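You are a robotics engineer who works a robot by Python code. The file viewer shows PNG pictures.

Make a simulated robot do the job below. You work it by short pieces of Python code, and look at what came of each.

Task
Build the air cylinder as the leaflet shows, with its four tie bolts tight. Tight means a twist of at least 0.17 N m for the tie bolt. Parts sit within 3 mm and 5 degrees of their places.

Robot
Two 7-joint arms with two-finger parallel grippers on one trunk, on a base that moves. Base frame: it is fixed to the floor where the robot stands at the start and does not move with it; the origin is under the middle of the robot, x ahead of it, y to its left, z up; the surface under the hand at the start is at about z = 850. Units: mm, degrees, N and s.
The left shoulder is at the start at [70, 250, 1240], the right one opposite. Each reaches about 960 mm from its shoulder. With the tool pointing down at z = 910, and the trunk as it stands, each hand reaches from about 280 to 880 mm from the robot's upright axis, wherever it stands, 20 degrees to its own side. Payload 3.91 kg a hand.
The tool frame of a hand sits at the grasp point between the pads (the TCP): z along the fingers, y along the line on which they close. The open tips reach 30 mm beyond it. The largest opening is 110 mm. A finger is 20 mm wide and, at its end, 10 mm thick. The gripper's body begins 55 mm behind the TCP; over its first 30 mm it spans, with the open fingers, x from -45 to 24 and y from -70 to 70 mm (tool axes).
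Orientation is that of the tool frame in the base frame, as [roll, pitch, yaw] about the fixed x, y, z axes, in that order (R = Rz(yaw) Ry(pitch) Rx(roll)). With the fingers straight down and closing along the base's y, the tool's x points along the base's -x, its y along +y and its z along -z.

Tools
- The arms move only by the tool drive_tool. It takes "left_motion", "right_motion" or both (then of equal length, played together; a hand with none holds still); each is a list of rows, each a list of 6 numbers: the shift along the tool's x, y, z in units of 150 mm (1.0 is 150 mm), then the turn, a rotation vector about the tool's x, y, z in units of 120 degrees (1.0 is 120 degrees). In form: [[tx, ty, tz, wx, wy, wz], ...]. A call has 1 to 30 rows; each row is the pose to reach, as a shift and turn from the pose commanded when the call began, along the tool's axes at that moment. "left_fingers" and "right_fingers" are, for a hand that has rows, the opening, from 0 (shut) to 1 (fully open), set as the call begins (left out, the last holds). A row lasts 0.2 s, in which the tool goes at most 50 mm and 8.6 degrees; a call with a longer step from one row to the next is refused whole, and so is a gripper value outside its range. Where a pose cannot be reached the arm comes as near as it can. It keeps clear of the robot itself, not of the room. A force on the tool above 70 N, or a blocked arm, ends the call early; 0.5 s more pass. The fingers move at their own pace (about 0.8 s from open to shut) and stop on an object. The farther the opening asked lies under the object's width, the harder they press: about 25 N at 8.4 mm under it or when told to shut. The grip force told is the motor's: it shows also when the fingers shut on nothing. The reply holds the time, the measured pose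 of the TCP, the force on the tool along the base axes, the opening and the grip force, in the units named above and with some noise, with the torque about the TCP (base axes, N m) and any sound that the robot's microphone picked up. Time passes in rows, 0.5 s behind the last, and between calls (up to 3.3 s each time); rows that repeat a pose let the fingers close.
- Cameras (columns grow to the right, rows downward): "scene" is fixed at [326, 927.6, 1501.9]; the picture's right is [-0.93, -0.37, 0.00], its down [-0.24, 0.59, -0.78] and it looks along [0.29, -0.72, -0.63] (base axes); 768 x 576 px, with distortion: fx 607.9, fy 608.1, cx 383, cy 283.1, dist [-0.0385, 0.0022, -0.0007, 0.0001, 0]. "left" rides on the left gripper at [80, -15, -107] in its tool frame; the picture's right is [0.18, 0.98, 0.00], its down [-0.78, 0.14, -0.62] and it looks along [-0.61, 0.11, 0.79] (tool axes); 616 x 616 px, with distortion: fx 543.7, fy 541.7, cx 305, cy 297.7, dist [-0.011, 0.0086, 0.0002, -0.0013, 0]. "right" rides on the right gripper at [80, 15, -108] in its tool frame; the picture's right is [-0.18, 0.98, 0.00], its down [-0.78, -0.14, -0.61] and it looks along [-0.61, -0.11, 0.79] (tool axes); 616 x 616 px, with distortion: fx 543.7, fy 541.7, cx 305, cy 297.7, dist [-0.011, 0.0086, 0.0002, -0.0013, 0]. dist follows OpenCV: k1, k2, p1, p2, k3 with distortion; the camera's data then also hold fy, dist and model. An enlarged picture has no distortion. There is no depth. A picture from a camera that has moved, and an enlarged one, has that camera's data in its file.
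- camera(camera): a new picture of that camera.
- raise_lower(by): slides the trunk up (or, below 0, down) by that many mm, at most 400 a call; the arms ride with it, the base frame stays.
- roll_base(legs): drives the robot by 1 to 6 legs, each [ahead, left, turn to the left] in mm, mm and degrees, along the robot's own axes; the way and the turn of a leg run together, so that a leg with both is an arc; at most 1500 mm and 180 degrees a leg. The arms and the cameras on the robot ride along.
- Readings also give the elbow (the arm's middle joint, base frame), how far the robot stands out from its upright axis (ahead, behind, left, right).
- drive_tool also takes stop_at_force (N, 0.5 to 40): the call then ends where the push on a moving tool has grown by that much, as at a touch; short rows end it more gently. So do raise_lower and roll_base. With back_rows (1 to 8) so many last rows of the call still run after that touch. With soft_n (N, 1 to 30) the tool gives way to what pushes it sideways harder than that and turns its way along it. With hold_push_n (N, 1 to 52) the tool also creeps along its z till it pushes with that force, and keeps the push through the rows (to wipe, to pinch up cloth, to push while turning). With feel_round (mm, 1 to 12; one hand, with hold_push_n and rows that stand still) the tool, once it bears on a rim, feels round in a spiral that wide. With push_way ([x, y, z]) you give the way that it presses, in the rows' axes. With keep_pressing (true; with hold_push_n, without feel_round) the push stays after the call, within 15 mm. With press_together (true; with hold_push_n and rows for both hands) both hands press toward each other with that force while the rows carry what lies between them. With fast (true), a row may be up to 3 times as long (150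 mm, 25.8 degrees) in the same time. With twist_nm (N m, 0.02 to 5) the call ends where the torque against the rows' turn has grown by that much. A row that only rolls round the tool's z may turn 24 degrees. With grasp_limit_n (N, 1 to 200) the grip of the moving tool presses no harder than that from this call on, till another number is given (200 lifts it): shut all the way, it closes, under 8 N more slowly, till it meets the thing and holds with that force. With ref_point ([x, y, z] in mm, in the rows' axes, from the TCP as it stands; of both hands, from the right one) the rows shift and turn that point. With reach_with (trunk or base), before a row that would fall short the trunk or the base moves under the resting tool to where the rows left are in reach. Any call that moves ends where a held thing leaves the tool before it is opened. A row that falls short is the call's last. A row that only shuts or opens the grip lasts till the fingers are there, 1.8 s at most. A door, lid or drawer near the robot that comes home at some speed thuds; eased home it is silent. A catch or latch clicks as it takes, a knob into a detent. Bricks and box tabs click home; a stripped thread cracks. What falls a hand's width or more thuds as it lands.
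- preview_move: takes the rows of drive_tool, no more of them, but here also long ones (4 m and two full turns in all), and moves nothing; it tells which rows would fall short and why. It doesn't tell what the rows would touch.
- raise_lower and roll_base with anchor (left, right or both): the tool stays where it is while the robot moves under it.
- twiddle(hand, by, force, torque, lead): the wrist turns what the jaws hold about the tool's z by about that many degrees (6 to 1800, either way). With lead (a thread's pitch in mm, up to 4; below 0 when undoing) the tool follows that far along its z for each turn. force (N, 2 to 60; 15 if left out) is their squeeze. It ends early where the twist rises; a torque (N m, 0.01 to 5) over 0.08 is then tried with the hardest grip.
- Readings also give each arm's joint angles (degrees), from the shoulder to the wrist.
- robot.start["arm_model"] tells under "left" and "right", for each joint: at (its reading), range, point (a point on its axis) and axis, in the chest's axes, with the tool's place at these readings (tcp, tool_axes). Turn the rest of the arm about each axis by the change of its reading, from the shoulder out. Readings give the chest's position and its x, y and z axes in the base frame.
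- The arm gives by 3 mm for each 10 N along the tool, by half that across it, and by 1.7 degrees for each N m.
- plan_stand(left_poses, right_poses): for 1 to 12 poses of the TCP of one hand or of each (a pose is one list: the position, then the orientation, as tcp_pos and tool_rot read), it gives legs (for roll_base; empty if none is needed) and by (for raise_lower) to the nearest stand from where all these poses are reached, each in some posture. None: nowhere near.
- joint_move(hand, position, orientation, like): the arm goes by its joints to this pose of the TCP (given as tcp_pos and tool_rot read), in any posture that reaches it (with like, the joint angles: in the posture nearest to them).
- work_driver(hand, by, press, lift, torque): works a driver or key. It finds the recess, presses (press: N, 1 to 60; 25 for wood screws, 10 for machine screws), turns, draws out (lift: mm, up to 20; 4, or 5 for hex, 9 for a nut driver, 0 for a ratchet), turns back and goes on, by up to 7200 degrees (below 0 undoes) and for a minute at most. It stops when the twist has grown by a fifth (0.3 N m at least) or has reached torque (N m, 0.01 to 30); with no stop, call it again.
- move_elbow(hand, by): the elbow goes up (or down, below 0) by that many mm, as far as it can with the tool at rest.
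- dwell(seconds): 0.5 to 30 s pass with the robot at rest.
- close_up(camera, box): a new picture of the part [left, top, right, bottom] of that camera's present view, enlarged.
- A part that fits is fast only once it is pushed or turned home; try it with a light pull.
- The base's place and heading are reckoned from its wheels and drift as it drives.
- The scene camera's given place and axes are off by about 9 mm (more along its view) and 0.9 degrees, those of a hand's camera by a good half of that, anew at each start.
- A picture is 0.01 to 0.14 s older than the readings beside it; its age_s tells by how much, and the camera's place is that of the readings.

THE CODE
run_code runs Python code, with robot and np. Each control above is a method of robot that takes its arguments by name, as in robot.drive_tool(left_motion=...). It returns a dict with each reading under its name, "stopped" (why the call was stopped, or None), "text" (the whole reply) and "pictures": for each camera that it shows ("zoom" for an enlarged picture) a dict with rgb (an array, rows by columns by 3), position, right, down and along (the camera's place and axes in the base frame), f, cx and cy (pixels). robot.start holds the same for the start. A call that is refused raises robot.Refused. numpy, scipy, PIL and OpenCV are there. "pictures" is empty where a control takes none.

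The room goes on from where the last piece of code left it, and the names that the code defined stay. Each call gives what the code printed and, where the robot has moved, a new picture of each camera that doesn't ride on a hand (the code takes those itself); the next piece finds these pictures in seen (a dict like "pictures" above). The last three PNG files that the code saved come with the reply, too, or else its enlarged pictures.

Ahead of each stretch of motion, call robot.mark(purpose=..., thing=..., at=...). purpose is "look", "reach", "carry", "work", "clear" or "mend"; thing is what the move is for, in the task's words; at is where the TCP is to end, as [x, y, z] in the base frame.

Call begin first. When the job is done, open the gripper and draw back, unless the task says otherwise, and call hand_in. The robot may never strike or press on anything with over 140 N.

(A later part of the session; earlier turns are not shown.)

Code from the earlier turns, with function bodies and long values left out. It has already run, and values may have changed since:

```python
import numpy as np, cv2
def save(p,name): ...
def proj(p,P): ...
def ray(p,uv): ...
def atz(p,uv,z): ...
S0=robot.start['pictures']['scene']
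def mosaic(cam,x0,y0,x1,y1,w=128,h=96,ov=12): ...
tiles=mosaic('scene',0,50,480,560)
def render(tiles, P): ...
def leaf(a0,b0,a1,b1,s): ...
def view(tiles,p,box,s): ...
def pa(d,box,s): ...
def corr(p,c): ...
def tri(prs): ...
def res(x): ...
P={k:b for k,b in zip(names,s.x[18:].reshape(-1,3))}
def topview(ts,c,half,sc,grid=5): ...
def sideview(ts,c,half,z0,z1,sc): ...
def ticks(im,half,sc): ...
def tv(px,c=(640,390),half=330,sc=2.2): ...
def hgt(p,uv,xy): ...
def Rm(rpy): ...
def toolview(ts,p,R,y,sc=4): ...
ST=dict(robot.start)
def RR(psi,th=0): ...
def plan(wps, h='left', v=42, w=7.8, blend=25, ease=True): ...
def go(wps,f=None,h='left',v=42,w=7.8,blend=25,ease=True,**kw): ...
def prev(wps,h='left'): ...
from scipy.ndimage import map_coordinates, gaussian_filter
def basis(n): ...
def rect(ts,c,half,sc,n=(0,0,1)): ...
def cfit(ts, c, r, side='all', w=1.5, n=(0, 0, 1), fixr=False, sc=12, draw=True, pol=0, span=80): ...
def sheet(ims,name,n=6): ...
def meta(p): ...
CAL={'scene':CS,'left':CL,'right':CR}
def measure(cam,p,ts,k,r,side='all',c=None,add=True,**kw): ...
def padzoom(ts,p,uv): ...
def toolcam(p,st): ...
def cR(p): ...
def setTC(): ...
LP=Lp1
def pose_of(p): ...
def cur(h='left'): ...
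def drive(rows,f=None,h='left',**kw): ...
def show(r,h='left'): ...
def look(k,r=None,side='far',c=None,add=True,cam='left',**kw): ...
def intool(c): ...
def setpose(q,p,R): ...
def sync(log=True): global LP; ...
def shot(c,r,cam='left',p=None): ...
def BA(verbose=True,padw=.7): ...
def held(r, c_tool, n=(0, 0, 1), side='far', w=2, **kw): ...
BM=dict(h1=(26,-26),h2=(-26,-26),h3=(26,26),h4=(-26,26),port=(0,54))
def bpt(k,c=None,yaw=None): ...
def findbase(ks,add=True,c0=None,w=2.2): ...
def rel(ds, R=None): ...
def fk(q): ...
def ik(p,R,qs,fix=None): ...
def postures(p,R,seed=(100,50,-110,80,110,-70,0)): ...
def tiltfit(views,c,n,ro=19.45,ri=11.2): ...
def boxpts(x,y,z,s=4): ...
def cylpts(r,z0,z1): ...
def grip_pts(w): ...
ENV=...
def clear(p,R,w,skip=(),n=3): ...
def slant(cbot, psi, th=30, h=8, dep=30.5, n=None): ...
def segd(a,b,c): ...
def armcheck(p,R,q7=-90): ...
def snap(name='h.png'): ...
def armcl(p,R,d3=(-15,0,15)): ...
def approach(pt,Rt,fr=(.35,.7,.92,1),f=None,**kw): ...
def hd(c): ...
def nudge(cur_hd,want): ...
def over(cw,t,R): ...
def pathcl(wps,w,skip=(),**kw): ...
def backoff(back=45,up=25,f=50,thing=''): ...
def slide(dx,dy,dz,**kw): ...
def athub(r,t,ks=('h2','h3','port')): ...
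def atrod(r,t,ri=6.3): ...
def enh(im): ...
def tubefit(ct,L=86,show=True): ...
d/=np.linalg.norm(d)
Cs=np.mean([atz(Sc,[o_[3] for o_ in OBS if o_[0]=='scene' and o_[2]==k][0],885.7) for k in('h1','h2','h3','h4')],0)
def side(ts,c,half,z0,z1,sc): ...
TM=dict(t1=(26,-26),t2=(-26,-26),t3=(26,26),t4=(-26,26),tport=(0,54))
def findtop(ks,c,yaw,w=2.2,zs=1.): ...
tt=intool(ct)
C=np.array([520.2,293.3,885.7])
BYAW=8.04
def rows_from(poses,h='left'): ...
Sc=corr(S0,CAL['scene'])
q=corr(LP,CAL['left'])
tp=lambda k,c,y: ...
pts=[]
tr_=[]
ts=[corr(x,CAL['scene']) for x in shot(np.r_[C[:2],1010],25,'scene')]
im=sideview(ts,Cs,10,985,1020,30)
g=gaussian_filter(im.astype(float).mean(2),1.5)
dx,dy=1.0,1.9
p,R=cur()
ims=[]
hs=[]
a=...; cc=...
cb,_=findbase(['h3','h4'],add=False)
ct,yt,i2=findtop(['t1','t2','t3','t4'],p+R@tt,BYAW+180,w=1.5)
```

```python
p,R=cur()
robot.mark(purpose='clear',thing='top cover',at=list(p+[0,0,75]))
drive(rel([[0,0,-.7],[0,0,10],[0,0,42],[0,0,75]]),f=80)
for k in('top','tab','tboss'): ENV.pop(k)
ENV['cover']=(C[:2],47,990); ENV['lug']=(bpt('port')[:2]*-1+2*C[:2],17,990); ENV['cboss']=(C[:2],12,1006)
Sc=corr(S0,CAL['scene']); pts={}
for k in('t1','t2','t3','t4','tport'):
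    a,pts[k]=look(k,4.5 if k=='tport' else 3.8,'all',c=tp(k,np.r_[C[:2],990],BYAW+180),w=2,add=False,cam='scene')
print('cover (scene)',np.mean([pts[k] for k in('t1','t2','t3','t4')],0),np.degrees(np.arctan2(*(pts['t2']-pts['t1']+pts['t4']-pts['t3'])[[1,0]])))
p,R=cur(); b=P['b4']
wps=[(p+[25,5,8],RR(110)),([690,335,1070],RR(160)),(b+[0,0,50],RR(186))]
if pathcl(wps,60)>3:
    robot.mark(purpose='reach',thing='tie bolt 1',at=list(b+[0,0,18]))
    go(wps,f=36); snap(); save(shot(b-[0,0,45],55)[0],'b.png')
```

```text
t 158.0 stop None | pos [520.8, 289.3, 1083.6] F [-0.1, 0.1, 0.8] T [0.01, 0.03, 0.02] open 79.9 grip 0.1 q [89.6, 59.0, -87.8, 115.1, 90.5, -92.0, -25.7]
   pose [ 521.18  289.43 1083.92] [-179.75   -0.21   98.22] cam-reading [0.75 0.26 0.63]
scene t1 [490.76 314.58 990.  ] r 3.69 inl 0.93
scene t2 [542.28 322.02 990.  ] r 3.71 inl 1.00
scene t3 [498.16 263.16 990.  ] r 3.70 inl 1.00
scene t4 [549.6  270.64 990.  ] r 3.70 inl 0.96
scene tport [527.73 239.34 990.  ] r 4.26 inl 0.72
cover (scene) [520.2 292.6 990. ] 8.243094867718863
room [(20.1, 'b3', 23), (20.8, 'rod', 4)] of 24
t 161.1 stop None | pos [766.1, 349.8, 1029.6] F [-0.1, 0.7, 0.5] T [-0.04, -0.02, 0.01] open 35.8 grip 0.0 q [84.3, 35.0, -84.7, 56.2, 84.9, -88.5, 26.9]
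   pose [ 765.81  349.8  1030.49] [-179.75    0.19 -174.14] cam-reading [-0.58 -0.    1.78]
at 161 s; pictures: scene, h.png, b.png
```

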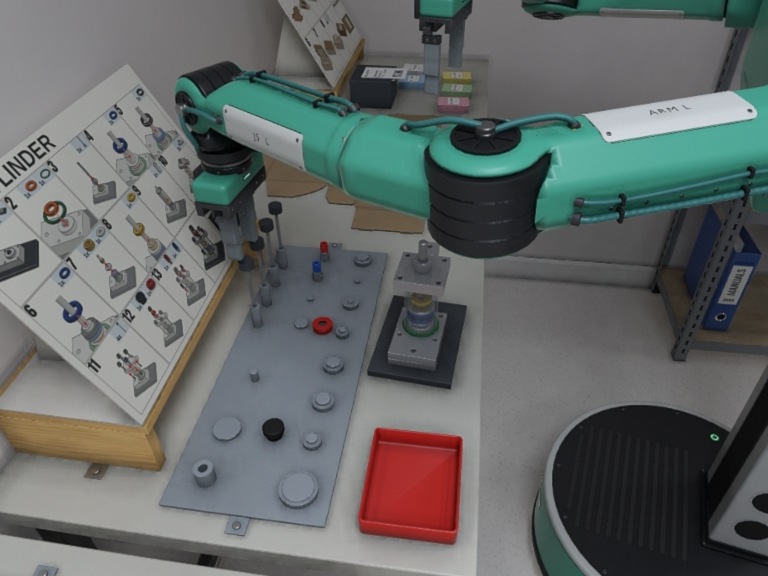

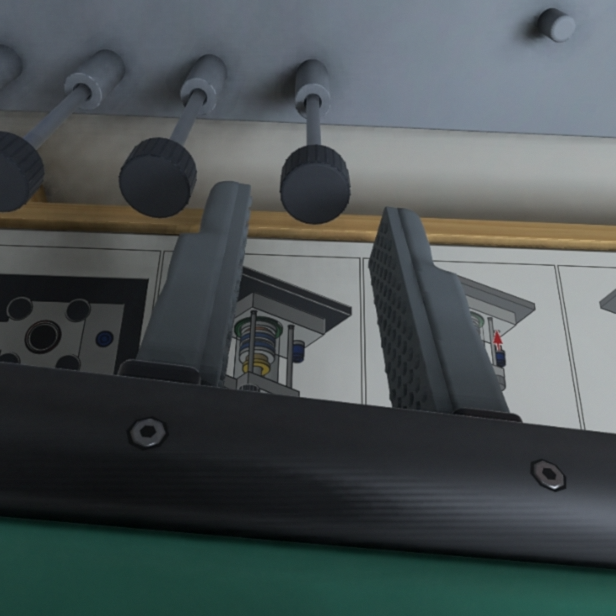

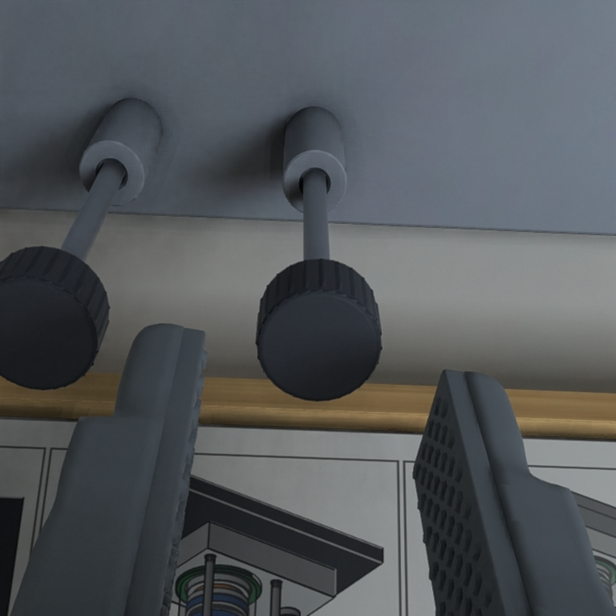

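```python
Sc=corr(S0,CAL['scene']); q=corr(LP,CAL['left']); tSc=[corr(x,CAL['scene']) for x in tiles]; ims=[]
for k in('b4','b3'):
    a,c1=look(k,11,'far',w=2.5,add=False,span=88); ims.append(a)
    c2,rr,inl,a=cfit(tSc,P[k],11,'far',w=1.5,span=88); ims.append(a); print(c2,rr,inl)
    ch=tri([(q,proj(q,c1)),(Sc,proj(Sc,c2))]); print(k,'head',ch); P[k]=ch
    h0=np.r_[ch[:2],893]
    a,c1=look(k+'holder',7.9,'far',c=h0,w=2,add=False,span=88); ims.append(a)
    c2,rr,inl,a=cfit(tSc,h0,7.9,'far',w=1.2,span=88); ims.append(a); print(c2,rr,inl)
    print(k,'holder',tri([(q,proj(q,c1)),(Sc,proj(Sc,c2))]))
sheet(ims,'a.png',4)
```

```text
left b4 [766.44 350.66 979.3 ] r 11.10 inl 0.96
[768.27 348.6  979.3 ] 10.933122448253755 0.925
b4 head [766.2  350.57 980.95]
left b4holder [765.95 350.5  893.  ] r 8.01 inl 0.76
[767.18 349.91 893.  ] 7.995780689659005 0.7875
b4 holder [766.15 350.59 893.75]
left b3 [778.15 301.46 979.23] r 11.09 inl 0.96
[779.78 299.75 979.23] 10.925860456001933 0.9125
b3 head [777.78 301.8  980.83]
left b3holder [777.53 301.61 893.  ] r 8.04 inl 0.56
[778.7 301.2 893. ] 7.988947234575566 0.7625
b3 holder [777.73 301.83 893.65]
at 161 s; pictures: a.png
```

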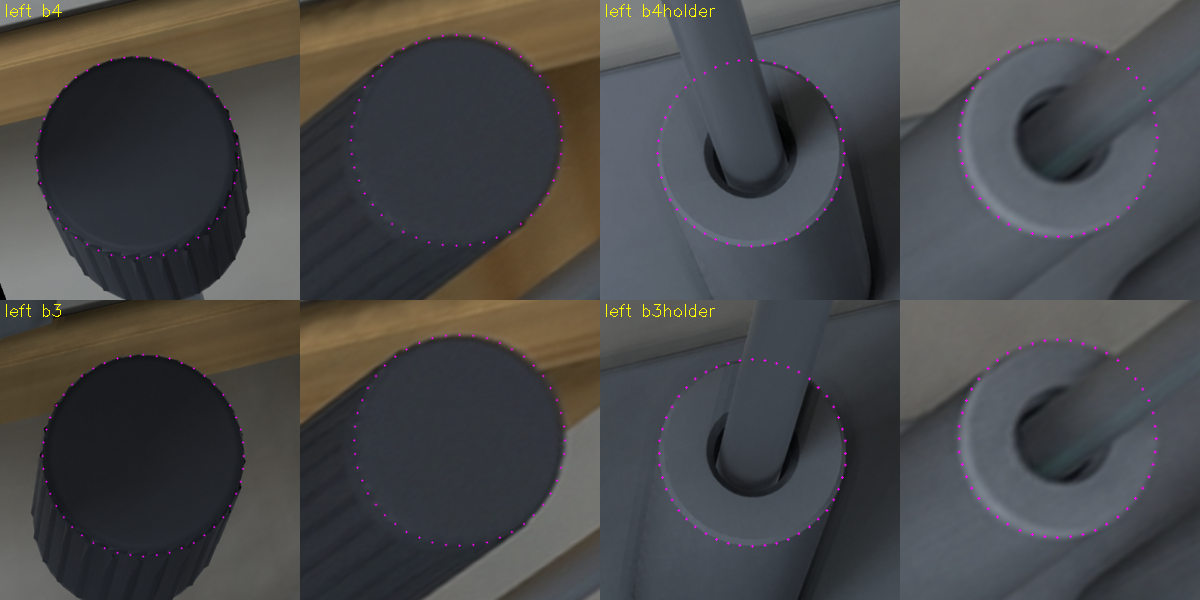

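```python
def grab_bolt(k,psi=186):
    Rt=RR(psi); approach(P[k]+[0,0,18],Rt)
    t,a=held(11.0,intool(P[k]),span=88,w=2); p,R=cur()
    # depth from the apparent size is coarse: blend with the known height
    o=corr(LP,CAL['left'])['position']; c=p+R@t; z=(c[2]+P[k][2])/2; c=o+(c-o)*(z-o[2])/(c[2]-o[2]); t=intool(c); print('head',t); return t
t=grab_bolt('b4')
```

```text
t 162.2 stop None | pos [767.9, 351.7, 998.8] F [0.5, 0.2, 0.0] T [-0.02, 0.02, -0.02] open 35.8 grip 0.0 q [82.6, 34.2, -87.7, 54.6, 85.7, -84.7, 26.3]
   pose [767.52 351.34 998.56] [ 179.8     0.02 -174.21] cam-reading [-0.75 -0.71 -0.48]
in tool [ 0.52 -0.1  17.65] world [767.01 351.26 980.9 ] inl 0.97
head [ 0.54 -0.1  17.63]
at 162 s; pictures: scene, 591_zoom.png
```

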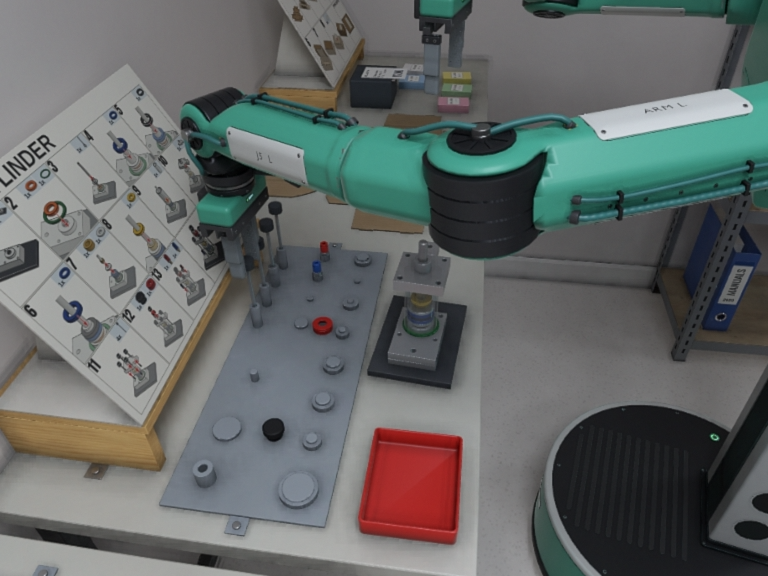

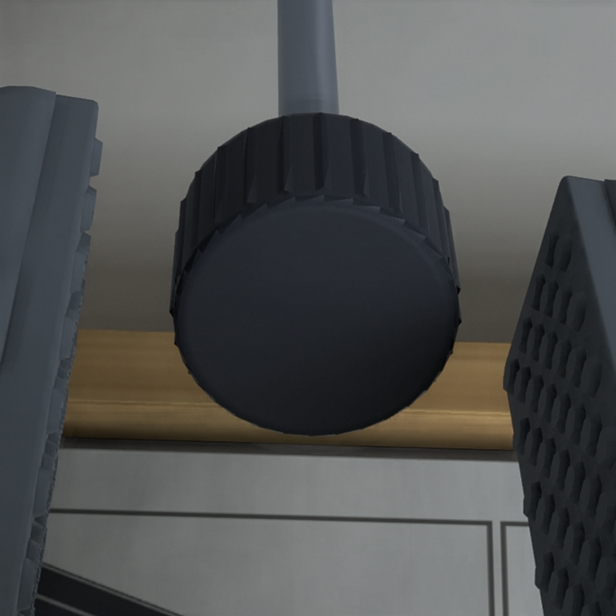

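```python
p,R=cur(); drive(rel([R@[t[0]*.6,t[1],0]]*3),f=0,grasp_limit_n=25)
p,R=cur(); Rp=RR(186); ENV['b4']=(P['b4'][:2],8,894)
CV=np.array([520.2,292.9,990.]); hole=lambda k:CV+Rm([0,0,8.2])@np.r_[BM[k],0]
h=hole('h4'); print(h)
robot.mark(purpose='carry',thing='tie bolt 1',at=[h[0],h[1],1030])
go([(p+[0,0,62],Rp),([690,352,1150],Rp),([545,350,1165],Rp),(h+[3,4,164],Rp),(h+[0,0,155],Rp)],blend=14)
snap(); save(shot(h+[0,0,60],80,'scene')[0],'c.png'); save(shot(h+[0,0,15],20)[0],'b.png')
```

```text
t 163.2 stop None | pos [767.5, 350.4, 999.0] F [-0.5, 0.4, -0.5] T [0.0, -0.01, -0.02] open 20.5 grip 25.0 q [82.6, 34.2, -87.7, 54.6, 85.8, -84.8, 26.3]
   pose [767.37 350.43 998.76] [ 179.88   -0.06 -174.21] cam-reading [-0.26  0.06 -0.49]
[490.76 314.93 990.  ]
t 165.8 stop None | pos [491.7, 314.5, 1144.8] F [-1.4, -0.5, -1.3] T [0.0, 0.0, 0.0] open 20.5 grip 24.7 q [87.8, 63.7, -76.4, 118.8, 94.5, -100.8, 61.7]
   pose [ 491.81  314.84 1145.14] [ 179.82   -0.1  -173.71] cam-reading [0.22 0.68 0.69]
at 166 s; pictures: scene, h.png, c.png, b.png
```

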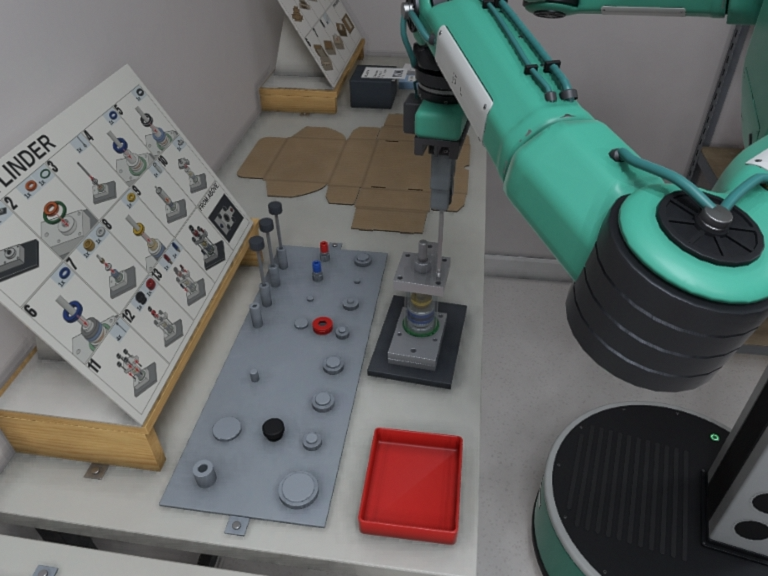

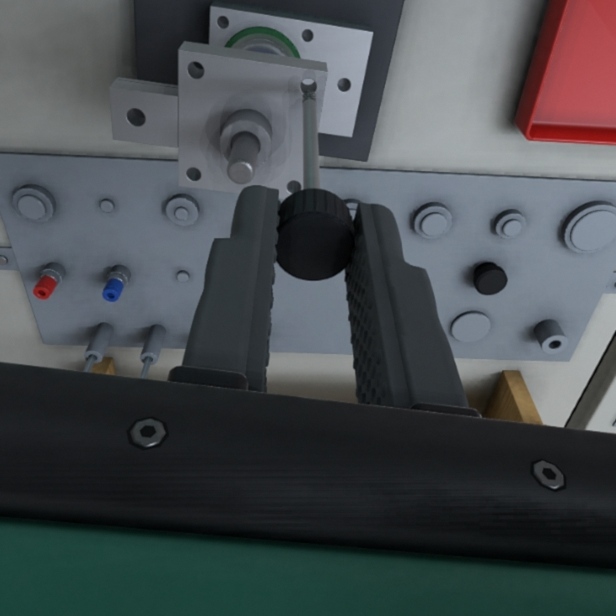

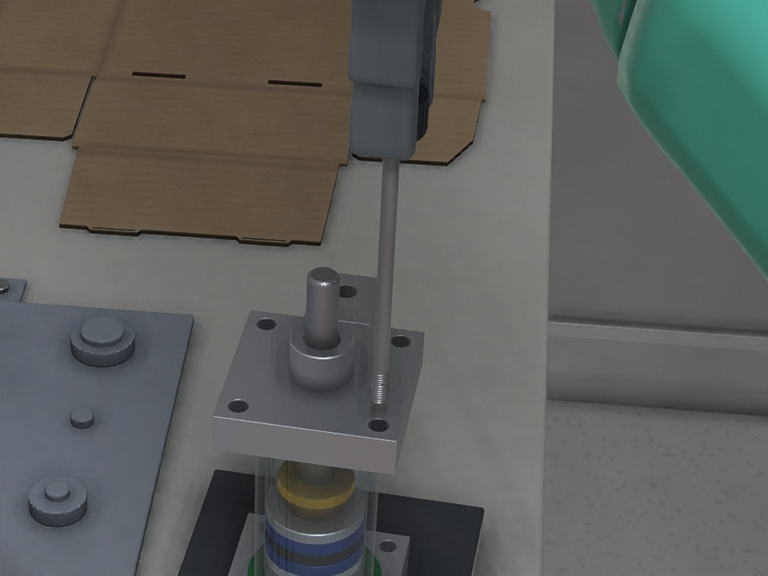

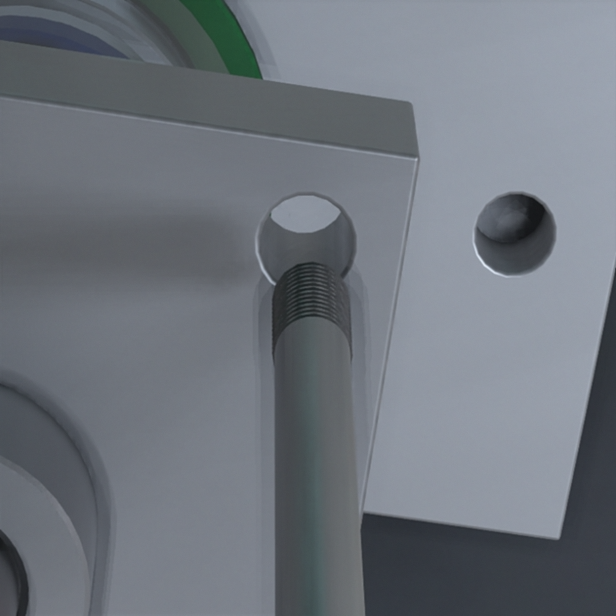

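```python
def shank(cam,c,zs,r=3.0,half=9):
    # sideways offset of an upright round shank from the line through c, at heights zs
    out=[]; ims=[]
    for z in zs:
        ts=[corr(x,CAL[cam]) for x in shot(np.r_[c[:2],z],14,cam)]; sc=30
        o=ts[0]['position']; d=np.r_[c[:2]-o[:2],0]; d/=np.linalg.norm(d); u_=np.array([d[1],-d[0],0])
        A,Z=np.meshgrid(np.arange(-half,half,1/sc),np.linspace(z+5,z-5,120)); im=render(ts,np.r_[c[:2],0]+A[...,None]*u_+Z[...,None]*[0,0,1.]).copy()
        g=np.median(np.linalg.norm(np.gradient(gaussian_filter(im.astype(float),(1,1.5,0)),axis=1),axis=2),0)
        best=max(((np.sqrt(g[i]*g[i+w_]),i,w_) for w_ in range(int((2*r-.35)*sc),int((2*r+.35)*sc)) for i in range(len(g)-w_)))
        _,i,w_=best; m=(i+w_/2)/sc-half; out.append(m)
        for x in(i,i+w_): cv2.line(im,(x,0),(x,30),(255,0,255),1)
        ims.append(cv2.resize(im,(300,300)))
    return u_[:2],np.array(out),ims
def boltoff(h,zs=(1020,1050),r=3.0,rh=3.8):
    A=[];b=[];ims=[]
    for cam in('left','scene'):
        a,cc=look('hole',rh,'all',c=h,w=2,add=False,cam=cam); ims.append(a)
        u_,m,i2=shank(cam,cc,zs,r); ims+=i2; A.append(u_); b.append(m); print(cam,u_,m)
    X=np.linalg.solve(np.array(A),np.array(b)).T; print('shank minus hole at',zs,X); sheet(ims,'a.png',len(zs)+1); return X
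X=boltoff(h,(1022,1050,1075))
```

```text
left hole [490.35 314.55 990.  ] r 3.89 inl 0.81
left [ 0.32 -0.95] [-0.08  0.02  0.05]
scene hole [490.76 314.57 990.  ] r 3.71 inl 0.91
scene [-0.96 -0.26] [-0.62 -0.78 -0.85]
shank minus hole at (1022, 1050, 1075) [[0.56 0.28]
 [0.75 0.23]
 [0.82 0.22]]
at 166 s; pictures: a.png
```

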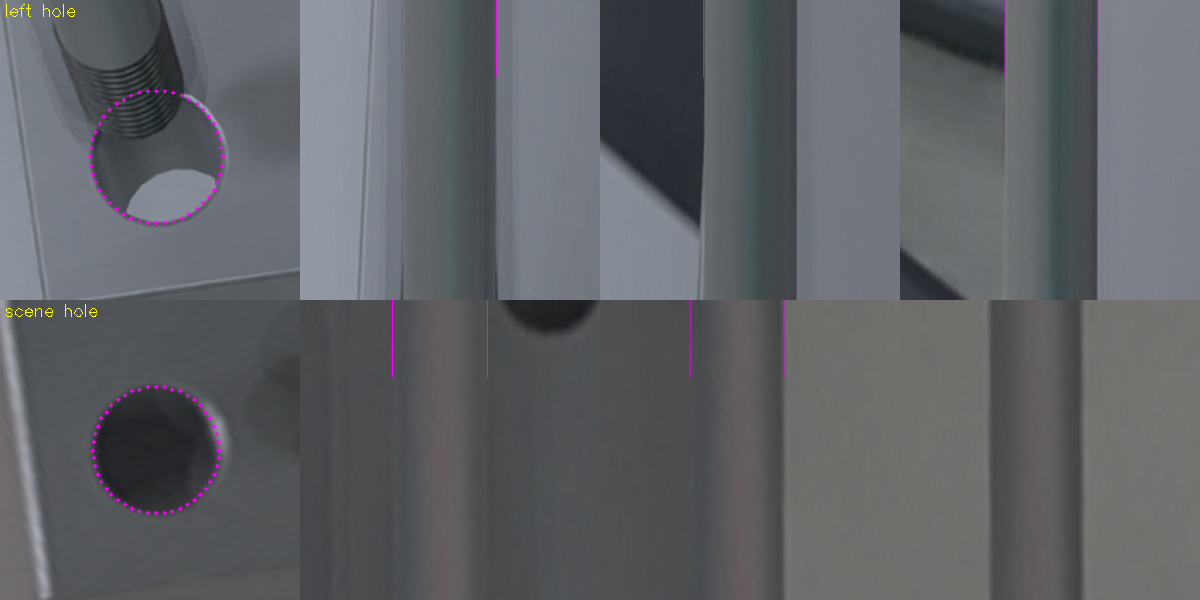

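```python
dx,dy=-.65,-.15
drive(rel([[dx,dy,-z] for z in (3,8,14,24,55,85,104,110,114,117,120,122)]),stop_at_force=4)
p,R=cur(); print('tip',p[2]-17.6-127.4,'head underside',p[2]-17.6-14)
snap(); save(shot(h+[0,0,-45],75,'scene')[0],'c.png'); save(shot(bpt('h4'),15)[0],'b.png')
```

```text
t 171.8 stop stopped in row 12 (left hand): the force on the tool changed by as much as was asked; the commanded pose now lies on the row's line, as far along as the tool got | pos [491.7, 314.6, 1025.6] F [1.2, 2.0, -1.4] T [0.12, -0.01, -0.01] open 20.5 grip 24.8 q [75.5, 64.4, -81.5, 119.4, 82.0, -89.3, 61.0]
   > stopped in row 12 (left hand): the force on the tool changed by as much as was asked; the commanded pose now lies on the row's line, as far along as the tool got
   pose [ 490.66  314.84 1024.94] [ 179.67   -0.11 -173.73] cam-reading [-2.07  0.48 -1.31]
tip 879.9444666307727 head underside 993.3444666307727
at 172 s; pictures: scene, h.png, c.png, b.png
```

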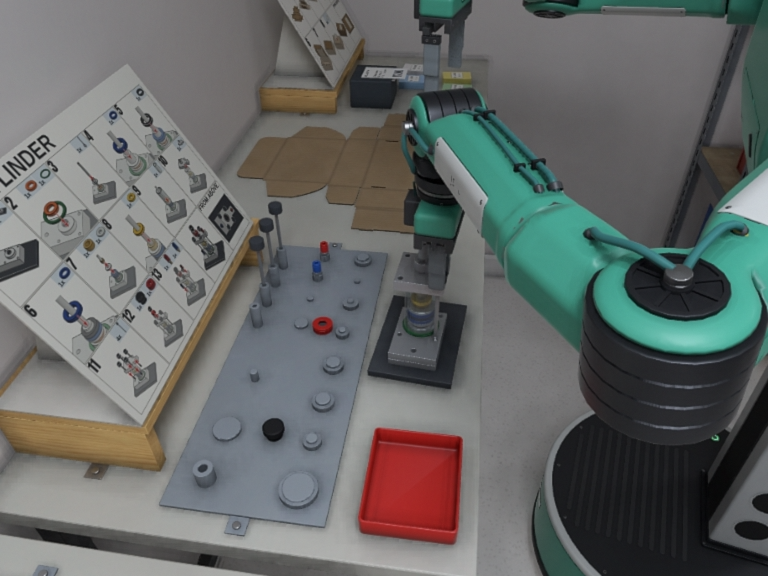

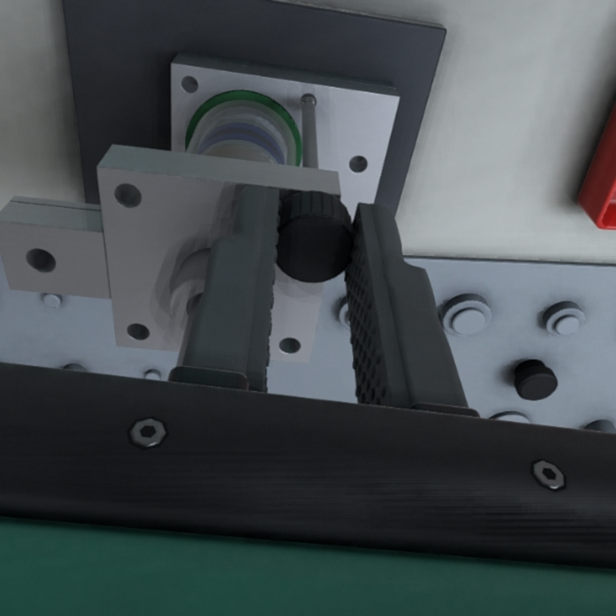

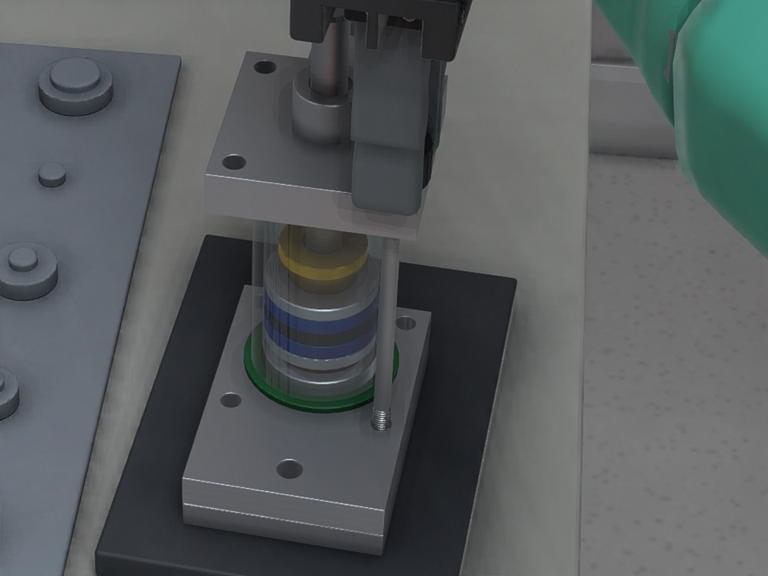

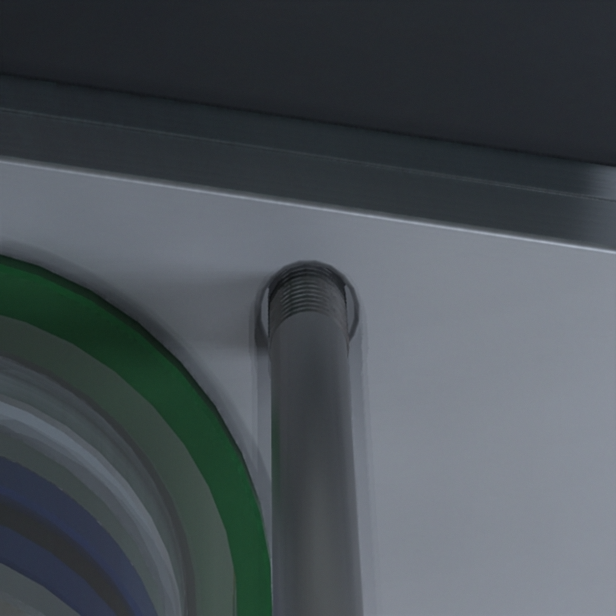

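```python
def twid(**kw):
    r=robot.twiddle(hand='left',**kw); ST.update(r); show(r); print({k:v for k,v in r.items() if k not in robot.start and k!='pictures'}); sync(); return r
p,R=cur()
robot.mark(purpose='work',thing='tie bolt 1',at=list(p))
r=twid(by=180,force=15,torque=0.06,lead=1.0)
snap()
```

```text
t 179.2 stop None | pos [490.3, 314.1, 1022.9] F [-0.4, 0.0, 0.7] T [0.01, 0.0, 0.04] open 32.5 grip 0.1 q [63.0, 62.9, -66.4, 119.4, 78.9, -95.0, -120.4]
   > fingers rolled: 180.0
   > strokes: 2
{'left_mean force': [0.31, 1.07, -0.51], 'right_mean force': [-0.02, 0.07, 0.12], 'fingers rolled': 180.0, 'strokes': 2}
   pose [ 490.05  314.   1024.13] [-179.92   -0.12    6.07] cam-reading [-0.5  -0.2   2.46]
at 179 s; pictures: scene, h.png
```

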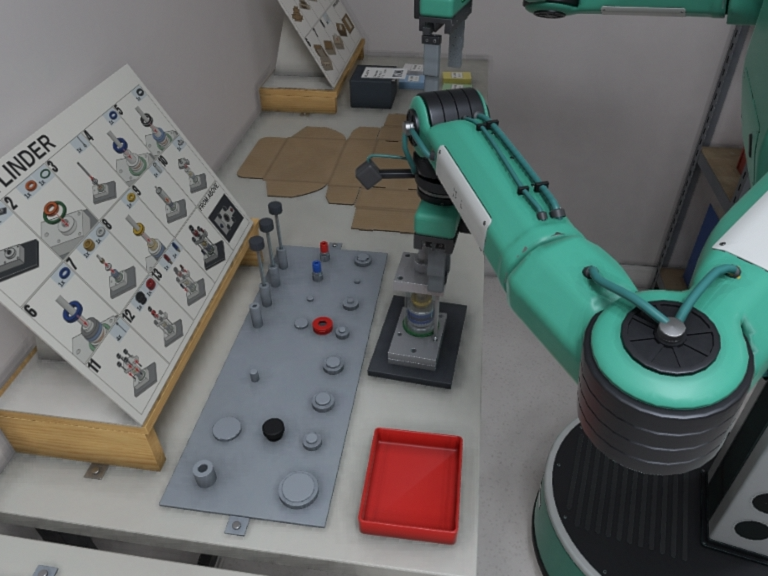

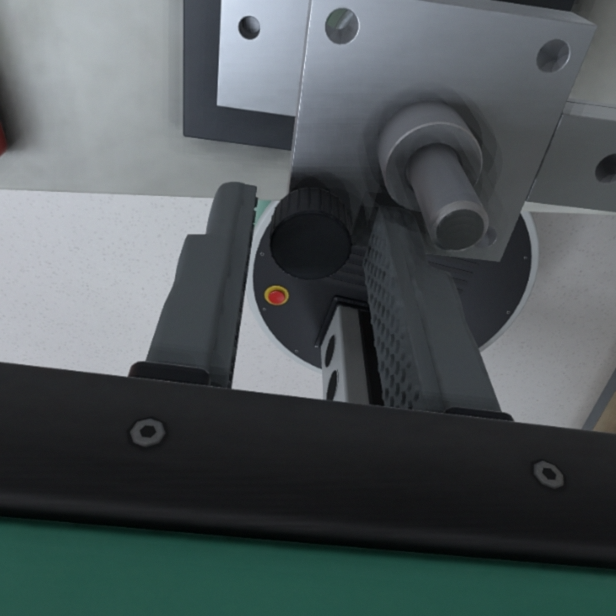

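```python
def cover_scene(ks=('t1','t2','t3','t4')):
    pts={k:look(k,3.75,'all',c=tp(k,np.r_[C[:2],990],BYAW+180),w=2,add=False,cam='scene')[1] for k in ks}
    return pts
def head(guess=(0,0,18),span=80):
    t,a=held(11.0,guess,span=span,w=1.5); return t,a
t,a=head(); p,R=cur(); ct,yt,ims=findtop(['t2','t4'],CV,188.2,w=1.5); print('head top over cover',(p+R@t)[2]-ct[2],'head-hole',(p+R@t)[:2]-tp('t1',ct,yt)[:2]); sheet([a]+ims,'a.png')
print(ST['text'].split('\n')[-9:])
```

```text
in tool [-0.32 -0.76 19.38] world [ 489.69  314.75 1004.75] inl 0.97
left t2 [541.32 322.35 990.  ] r 3.94 inl 1.00
left t4 [549.42 271.24 990.  ] r 3.83 inl 0.83
cover seen at [519.6  292.53 989.35 189.01] res [-0.01 -0.    0.01  0.   -0.1 ] in tool [27.04 24.52 34.8 ]
head top over cover 15.397635080054556 head-hole [-0.16  0.61]
['right_joint angles: [83.3, 7.9, -64.7, 86.7, 81.1, -113.8, 75.4]', 'right_elbow: [464.7, -286.9, 1234.0]', 'trunk travel left (down, up): [-706.0, 234.0]', 'robot x, y, heading: [0.1, 0.6, -0.0]', 'stands out: [625.0, 290.0, 680.0, 362.0]', 'chest position: [5.8, 1.6, 1270.1]', 'chest axes: [[1.0, 0.0, -0.004], [0.0, 1.0, -0.0015], [0.004, 0.0015, 1.0]]', 'fingers rolled: 180.0', 'strokes: 2']
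at 179 s; pictures: a.png
```

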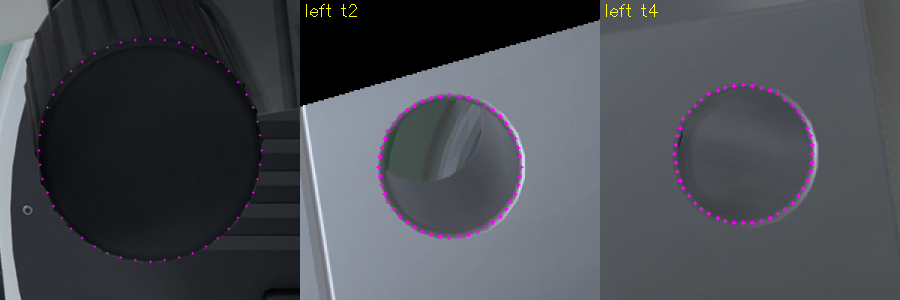

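```python
def rollrows(deg,step=23.5,sh=(0,0,0)):
    n=int(np.ceil(abs(deg)/step)); return [[sh[0]/150,sh[1]/150,sh[2]/150,0,0,deg*(i+1)/n/120] for i in range(n)]
sh=np.array([t[0],t[1],0.]); up=sh+[0,0,-17]; dn=sh+[0,0,t[2]-18.3]
rows=[list(np.r_[(sh+[0,0,-9])/150,0,0,0]),list(np.r_[up/150,0,0,0])]+rollrows(-183,sh=up)+[list(np.r_[(up*.35+dn*.65)/150,0,0,-183/120]),list(np.r_[dn/150,0,0,-183/120])]
drive([[float(x) for x in r_] for r_ in rows],f=30)
t,a=head(); snap()
```

```text
t 181.8 stop None | pos [489.5, 315.9, 1023.7] F [0.7, -0.3, 1.2] T [0.01, 0.03, -0.02] open 29.6 grip 0.0 q [55.6, 61.2, -57.7, 119.3, 76.6, -98.7, 61.6]
   pose [ 490.2   315.25 1023.37] [-179.89   -0.13 -170.92] cam-reading [ 1.4  -1.3  -0.65]
in tool [-0.35  0.03 17.68] world [ 490.5  315.3 1005.7] inl 0.99
at 182 s; pictures: scene, h.png
```

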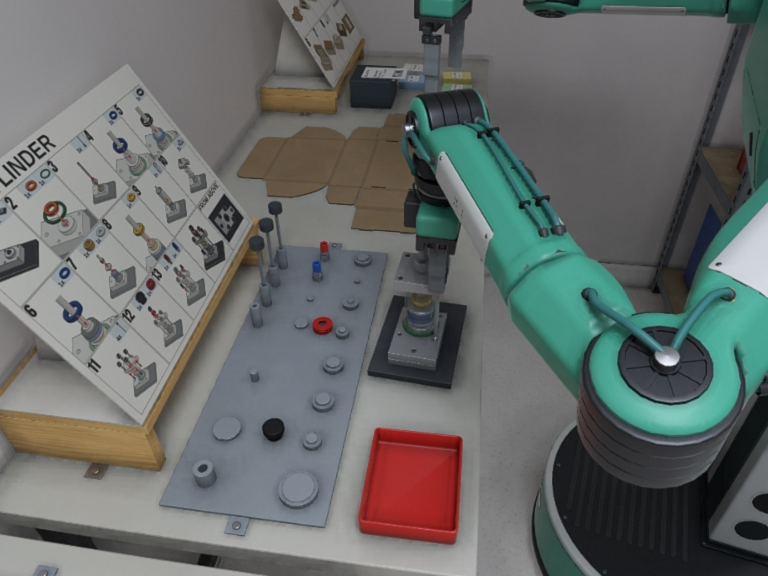

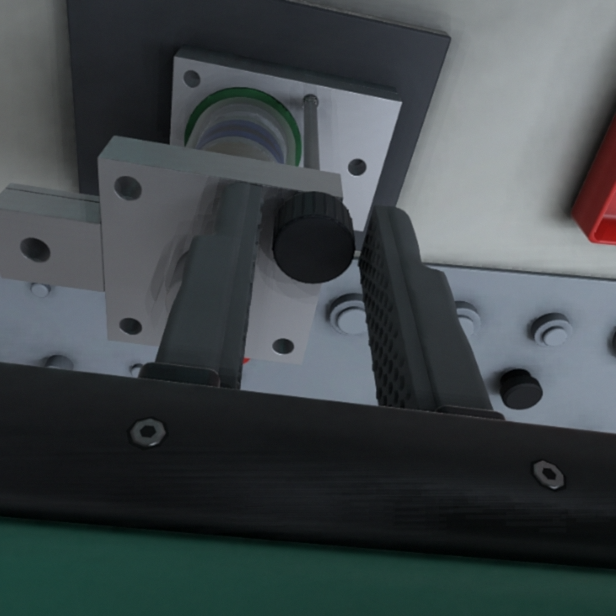

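```python
Z6=[0.]*6
def heading():
    p,R=cur(); return np.degrees(np.arctan2(R[1,0],R[0,0]))%360
def stroke(deg=92,grip=12,tw=.09,step=23.5):
    h0=heading(); r=drive([Z6]+rollrows(deg,step),f=0,grasp_limit_n=grip,twist_nm=tw); d=(h0-heading()+180)%360-180; print('   turned %.0f'%d); return r,d
def back(deg,t=None,dz=0):
    sh=np.array([0,0,dz]) if t is None else np.array([t[0],t[1],dz])
    rows=[Z6]+rollrows(-deg)
    if np.abs(sh).max()>.25: rows.append([float(x) for x in np.r_[sh/150,0,0,-deg/120]])
    return drive(rows,f=29)
r,d=stroke(); t,a=head(span=60); snap()
```

```text
t 184.1 stop None | pos [489.6, 316.3, 1023.2] F [2.9, 0.3, -0.7] T [0.05, -0.04, 0.03] open 21.2 grip 12.3 q [59.6, 62.4, -62.6, 119.3, 77.9, -96.3, -29.7]
   pose [ 489.68  316.39 1023.11] [-179.94    0.1    97.36] cam-reading [ 0.15  0.17 -0.19]
   turned 92
in tool [-0.8   0.01 18.09] world [ 489.77  315.56 1005.02] inl 1.00
at 184 s; pictures: scene, h.png
```

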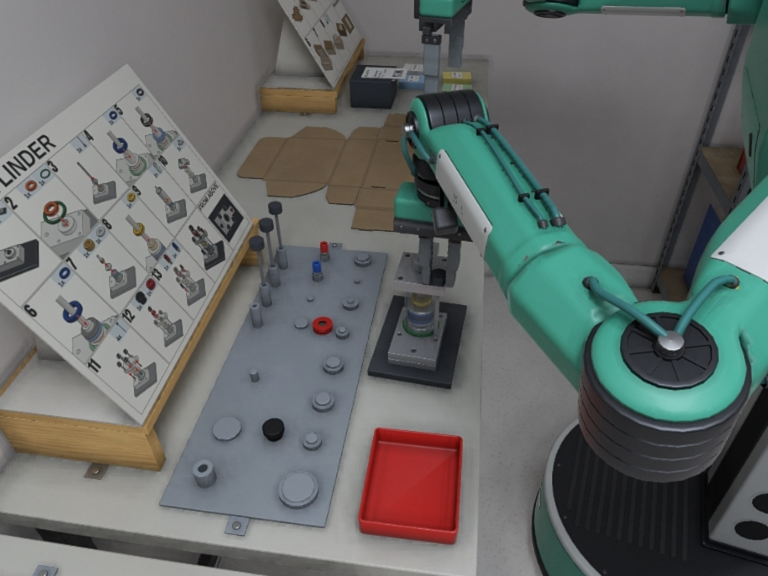

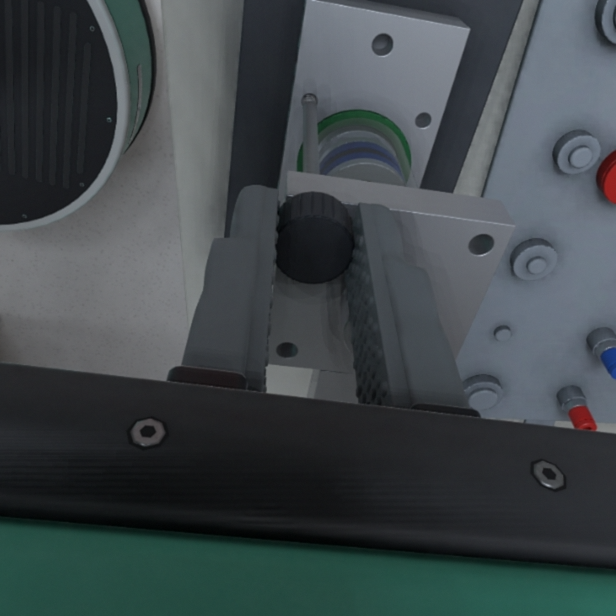

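```python
def recentre():
    # shift in tool axes that puts the TCP over the head: its offset in the pads plus the give under side force
    t,a=head(span=60); p,R=cur(); F=R.T@np.array(ST['left_wrist_force']); s_=np.array([t[0]*.7+.13*F[0],.13*F[1]]); return np.clip(s_,-1,1),t
def rundown(n,d,deg=92):
    for i in range(n):
        s_,t=recentre(); back(d,s_,dz=float(np.clip(t[2]-18.3,0,1)))
        r,d=stroke(deg); d=deg if not r['stopped'] else d
        if r['stopped']: return r,d,i+1
    return r,d,n
r,d,n=rundown(6,92); print(n,d); t,a=head(span=60); snap()
```

```text
in tool [-0.73  0.   17.99] world [ 489.76  315.63 1005.12] inl 1.00
t 186.5 stop None | pos [489.3, 316.9, 1021.1] F [0.1, -0.6, 0.1] T [0.02, -0.04, 0.0] open 29.0 grip 0.0 q [56.2, 61.5, -58.9, 119.2, 76.6, -98.2, 61.7]
   pose [ 489.65  316.55 1021.5 ] [ 179.92   -0.13 -170.91] cam-reading [ 0.71 -0.7   0.8 ]
t 188.6 stop None | pos [490.6, 315.1, 1020.2] F [-2.4, 0.3, -1.1] T [0.05, 0.01, 0.01] open 20.6 grip 11.9 q [58.9, 62.1, -62.2, 119.1, 77.4, -96.5, -29.9]
   pose [ 490.67  315.49 1020.71] [-179.83    0.02   97.19] cam-reading [0.15 0.78 1.02]
   turned 92
in tool [-1.32  0.06 17.13] world [ 490.85  314.18 1003.57] inl 1.00
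t 190.4 stop None | pos [490.1, 313.6, 1022.1] F [-0.5, 0.3, -0.2] T [0.01, 0.02, 0.0] open 28.8 grip 0.1 q [56.1, 61.1, -58.6, 119.2, 76.6, -98.3, 62.1]
   pose [ 490.3   314.36 1022.21] [-179.89   -0.14 -170.55] cam-reading [0.4  1.53 0.21]
t 192.3 stop None | pos [490.7, 315.4, 1021.1] F [-0.8, 4.5, 0.0] T [0.07, 0.01, 0.02] open 20.8 grip 11.3 q [60.9, 62.2, -64.1, 119.3, 78.0, -96.5, -29.2]
   pose [ 490.54  316.28 1021.57] [-179.88   -0.51   97.35] cam-reading [-0.31  1.76  0.95]
   turned 92
in tool [-0.65  0.02 17.23] world [ 490.59  315.78 1004.34] inl 1.00
t 194.4 stop None | pos [490.7, 313.6, 1022.9] F [-0.8, -0.9, 0.1] T [0.0, -0.03, -0.02] open 29.0 grip 0.1 q [56.8, 61.2, -58.8, 119.4, 76.9, -98.7, 62.5]
   pose [ 490.76  314.12 1023.38] [ 179.88    0.02 -170.47] cam-reading [0.12 1.03 0.96]
t 196.3 stop None | pos [490.9, 315.4, 1023.1] F [-1.5, 4.3, 0.4] T [0.14, 0.0, 0.01] open 20.8 grip 12.4 q [60.4, 62.3, -63.4, 119.3, 78.0, -96.5, -29.5]
   pose [ 491.02  315.63 1022.37] [-179.93   -0.21   97.17] cam-reading [ 0.23  0.45 -1.45]
   turned 92
in tool [-1.54  0.1  18.76] world [ 491.28  314.18 1003.61] inl 1.00
t 198.8 stop None | pos [491.0, 312.6, 1021.1] F [0.0, -0.1, -0.4] T [0.0, -0.01, 0.03] open 28.5 grip 0.0 q [56.3, 60.9, -58.3, 119.3, 76.7, -99.0, 62.2]
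   pose [ 490.85  312.59 1022.11] [ 179.83   -0.13 -170.77] cam-reading [-0.31 -0.02  2.02]
t 200.9 stop None | pos [491.0, 314.6, 1022.6] F [-1.1, 5.4, 0.3] T [0.09, -0.01, 0.03] open 20.6 grip 11.9 q [60.4, 62.2, -63.4, 119.4, 77.8, -96.7, -29.3]
   pose [ 491.   314.9 1022.7] [179.97  -0.38  97.27] cam-reading [-0.    0.59  0.21]
   turned 92
in tool [-0.56  0.02 18.11] world [ 491.08  314.46 1004.59] inl 1.00
t 203.5 stop None | pos [490.7, 313.0, 1021.2] F [-0.3, 0.4, -0.2] T [0.04, -0.01, 0.01] open 28.7 grip 0.0 q [56.5, 61.2, -58.4, 119.2, 77.0, -98.6, 62.1]
   pose [ 490.95  313.93 1021.69] [-179.87   -0.05 -170.62] cam-reading [0.49 1.86 0.97]
t 205.4 stop None | pos [490.8, 315.4, 1021.4] F [-0.2, 5.5, 0.9] T [0.06, 0.01, -0.01] open 20.7 grip 12.0 q [59.7, 62.1, -62.9, 119.3, 77.5, -96.7, -29.4]
   pose [ 489.84  315.24 1021.43] [-179.97   -0.3    97.35] cam-reading [-1.91 -0.31  0.05]
   turned 92
in tool [-0.92  0.03 17.51] world [ 489.97  314.42 1003.91] inl 1.00
t 207.7 stop None | pos [490.4, 313.7, 1021.8] F [0.4, 0.8, -0.2] T [-0.02, 0.02, 0.01] open 28.7 grip 0.1 q [55.4, 60.8, -57.5, 119.3, 76.4, -99.2, 62.0]
   pose [ 489.42  313.36 1021.66] [ 179.84   -0.3  -170.72] cam-reading [-1.97 -0.69 -0.28]
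t 209.6 stop None | pos [490.3, 315.8, 1021.2] F [-0.4, 5.3, 0.8] T [0.07, 0.06, 0.07] open 21.0 grip 12.3 q [60.2, 62.2, -63.2, 119.5, 77.6, -96.7, -29.3]
   pose [ 489.86  315.74 1021.75] [179.82  -0.43  97.25] cam-reading [-0.89 -0.13  1.11]
   turned 92
6 92
in tool [-1.01  0.04 18.4 ] world [ 490.06  314.88 1003.34] inl 1.00
at 210 s; pictures: scene, h.png
```

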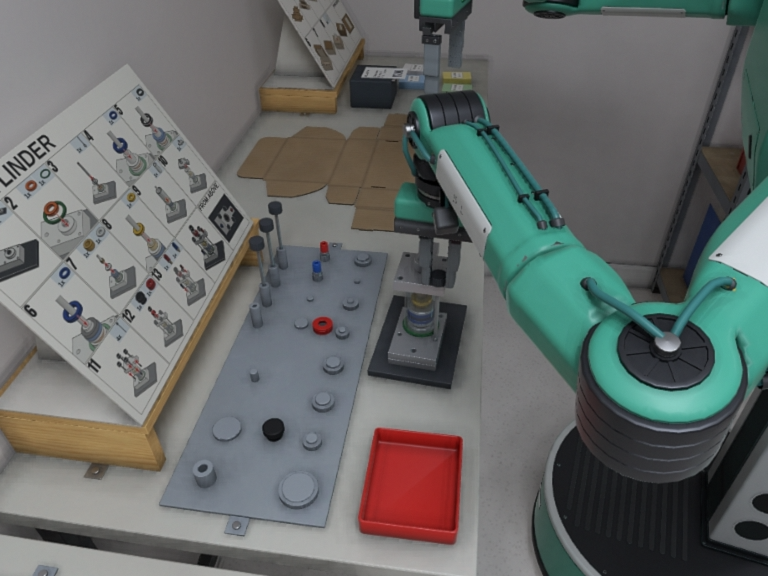

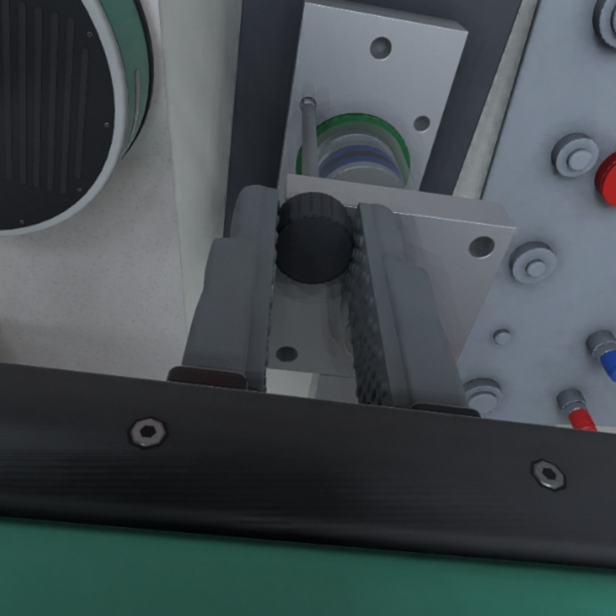

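```python
save(shot(h+[0,0,5],25,'scene')[0],'a.png'); save(shot(h+[0,0,5],22)[0],'b.png'); save(shot(bpt('h4'),15,'scene')[0],'c.png')
```

```text
at 210 s; pictures: a.png, b.png, c.png
```

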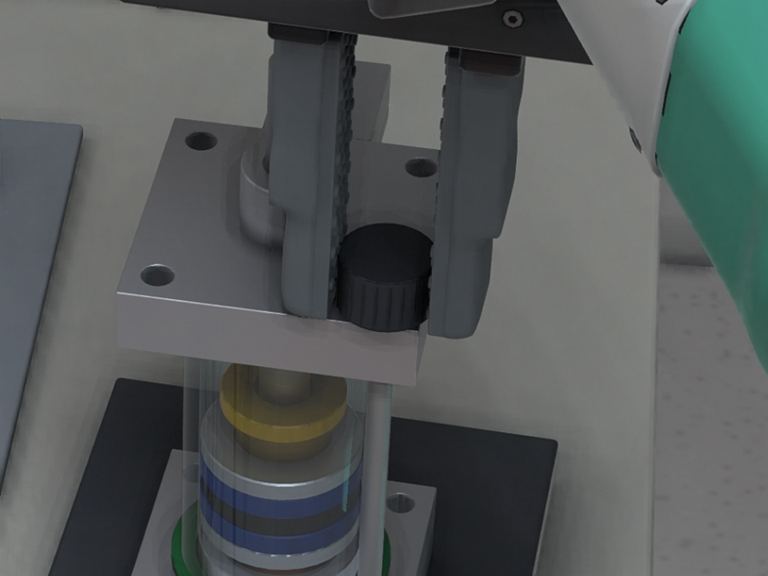

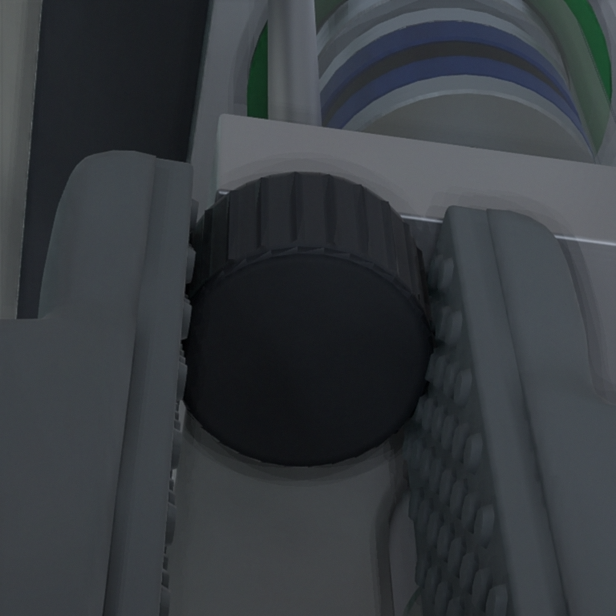

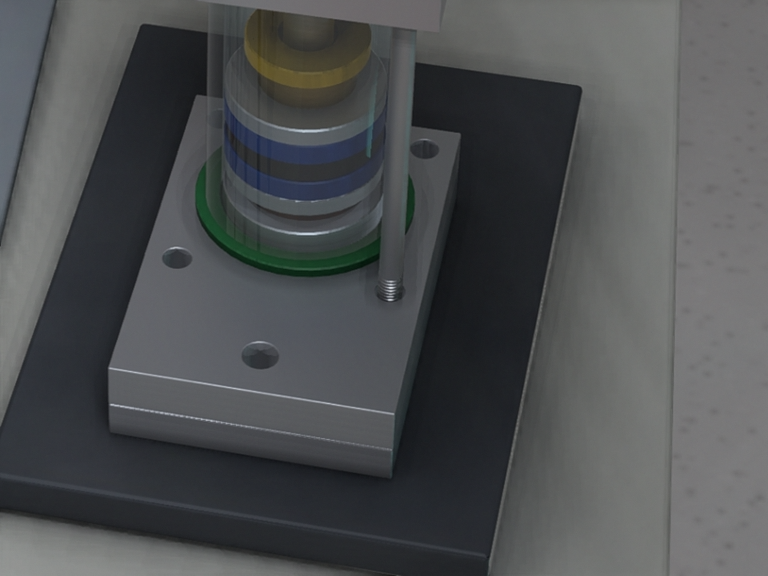

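```python
def stroke(deg=92,grip=12,tw=.09,step=23.5,centre=True):
    sh=np.zeros(3)
    if centre:
        t,a=head(span=85); sh=np.array([np.clip(t[0],-2,2)*.85,np.clip(t[1],-2,2)*.85,np.clip(t[2]-18.2,-1,1)*.6])
        if np.abs(sh).max()<.3: sh*=0
    r0=[float(x) for x in np.r_[sh/150,0,0,0]]
    h0=heading(); r=drive([r0]*(2 if sh.any() else 1)+rollrows(deg,step,sh),f=0,grasp_limit_n=grip,twist_nm=tw); d=(h0-heading()+180)%360-180; print('   turned %.0f'%d); return r,d
back(92); r,d=stroke()
```

```text
t 212.1 stop None | pos [490.4, 314.0, 1021.1] F [0.5, 0.5, -0.1] T [-0.01, 0.02, -0.01] open 28.9 grip 0.1 q [55.7, 61.1, -57.8, 119.2, 76.6, -98.6, 61.8]
   pose [ 489.98  314.25 1021.23] [-179.77   -0.06 -170.75] cam-reading [-0.85  0.5   0.26]
in tool [-0.41  0.8  17.61] world [ 490.24  315.03 1003.62] inl 0.99
t 214.2 stop None | pos [490.7, 315.1, 1021.2] F [-1.1, 1.1, 0.3] T [0.02, -0.02, -0.01] open 20.9 grip 11.9 q [60.1, 62.3, -63.1, 119.2, 78.1, -96.4, -30.1]
   pose [ 491.36  315.72 1021.18] [-179.92    0.08   96.85] cam-reading [ 1.31  1.24 -0.04]
   turned 92
at 214 s; pictures: scene, 664_zoom.png
```

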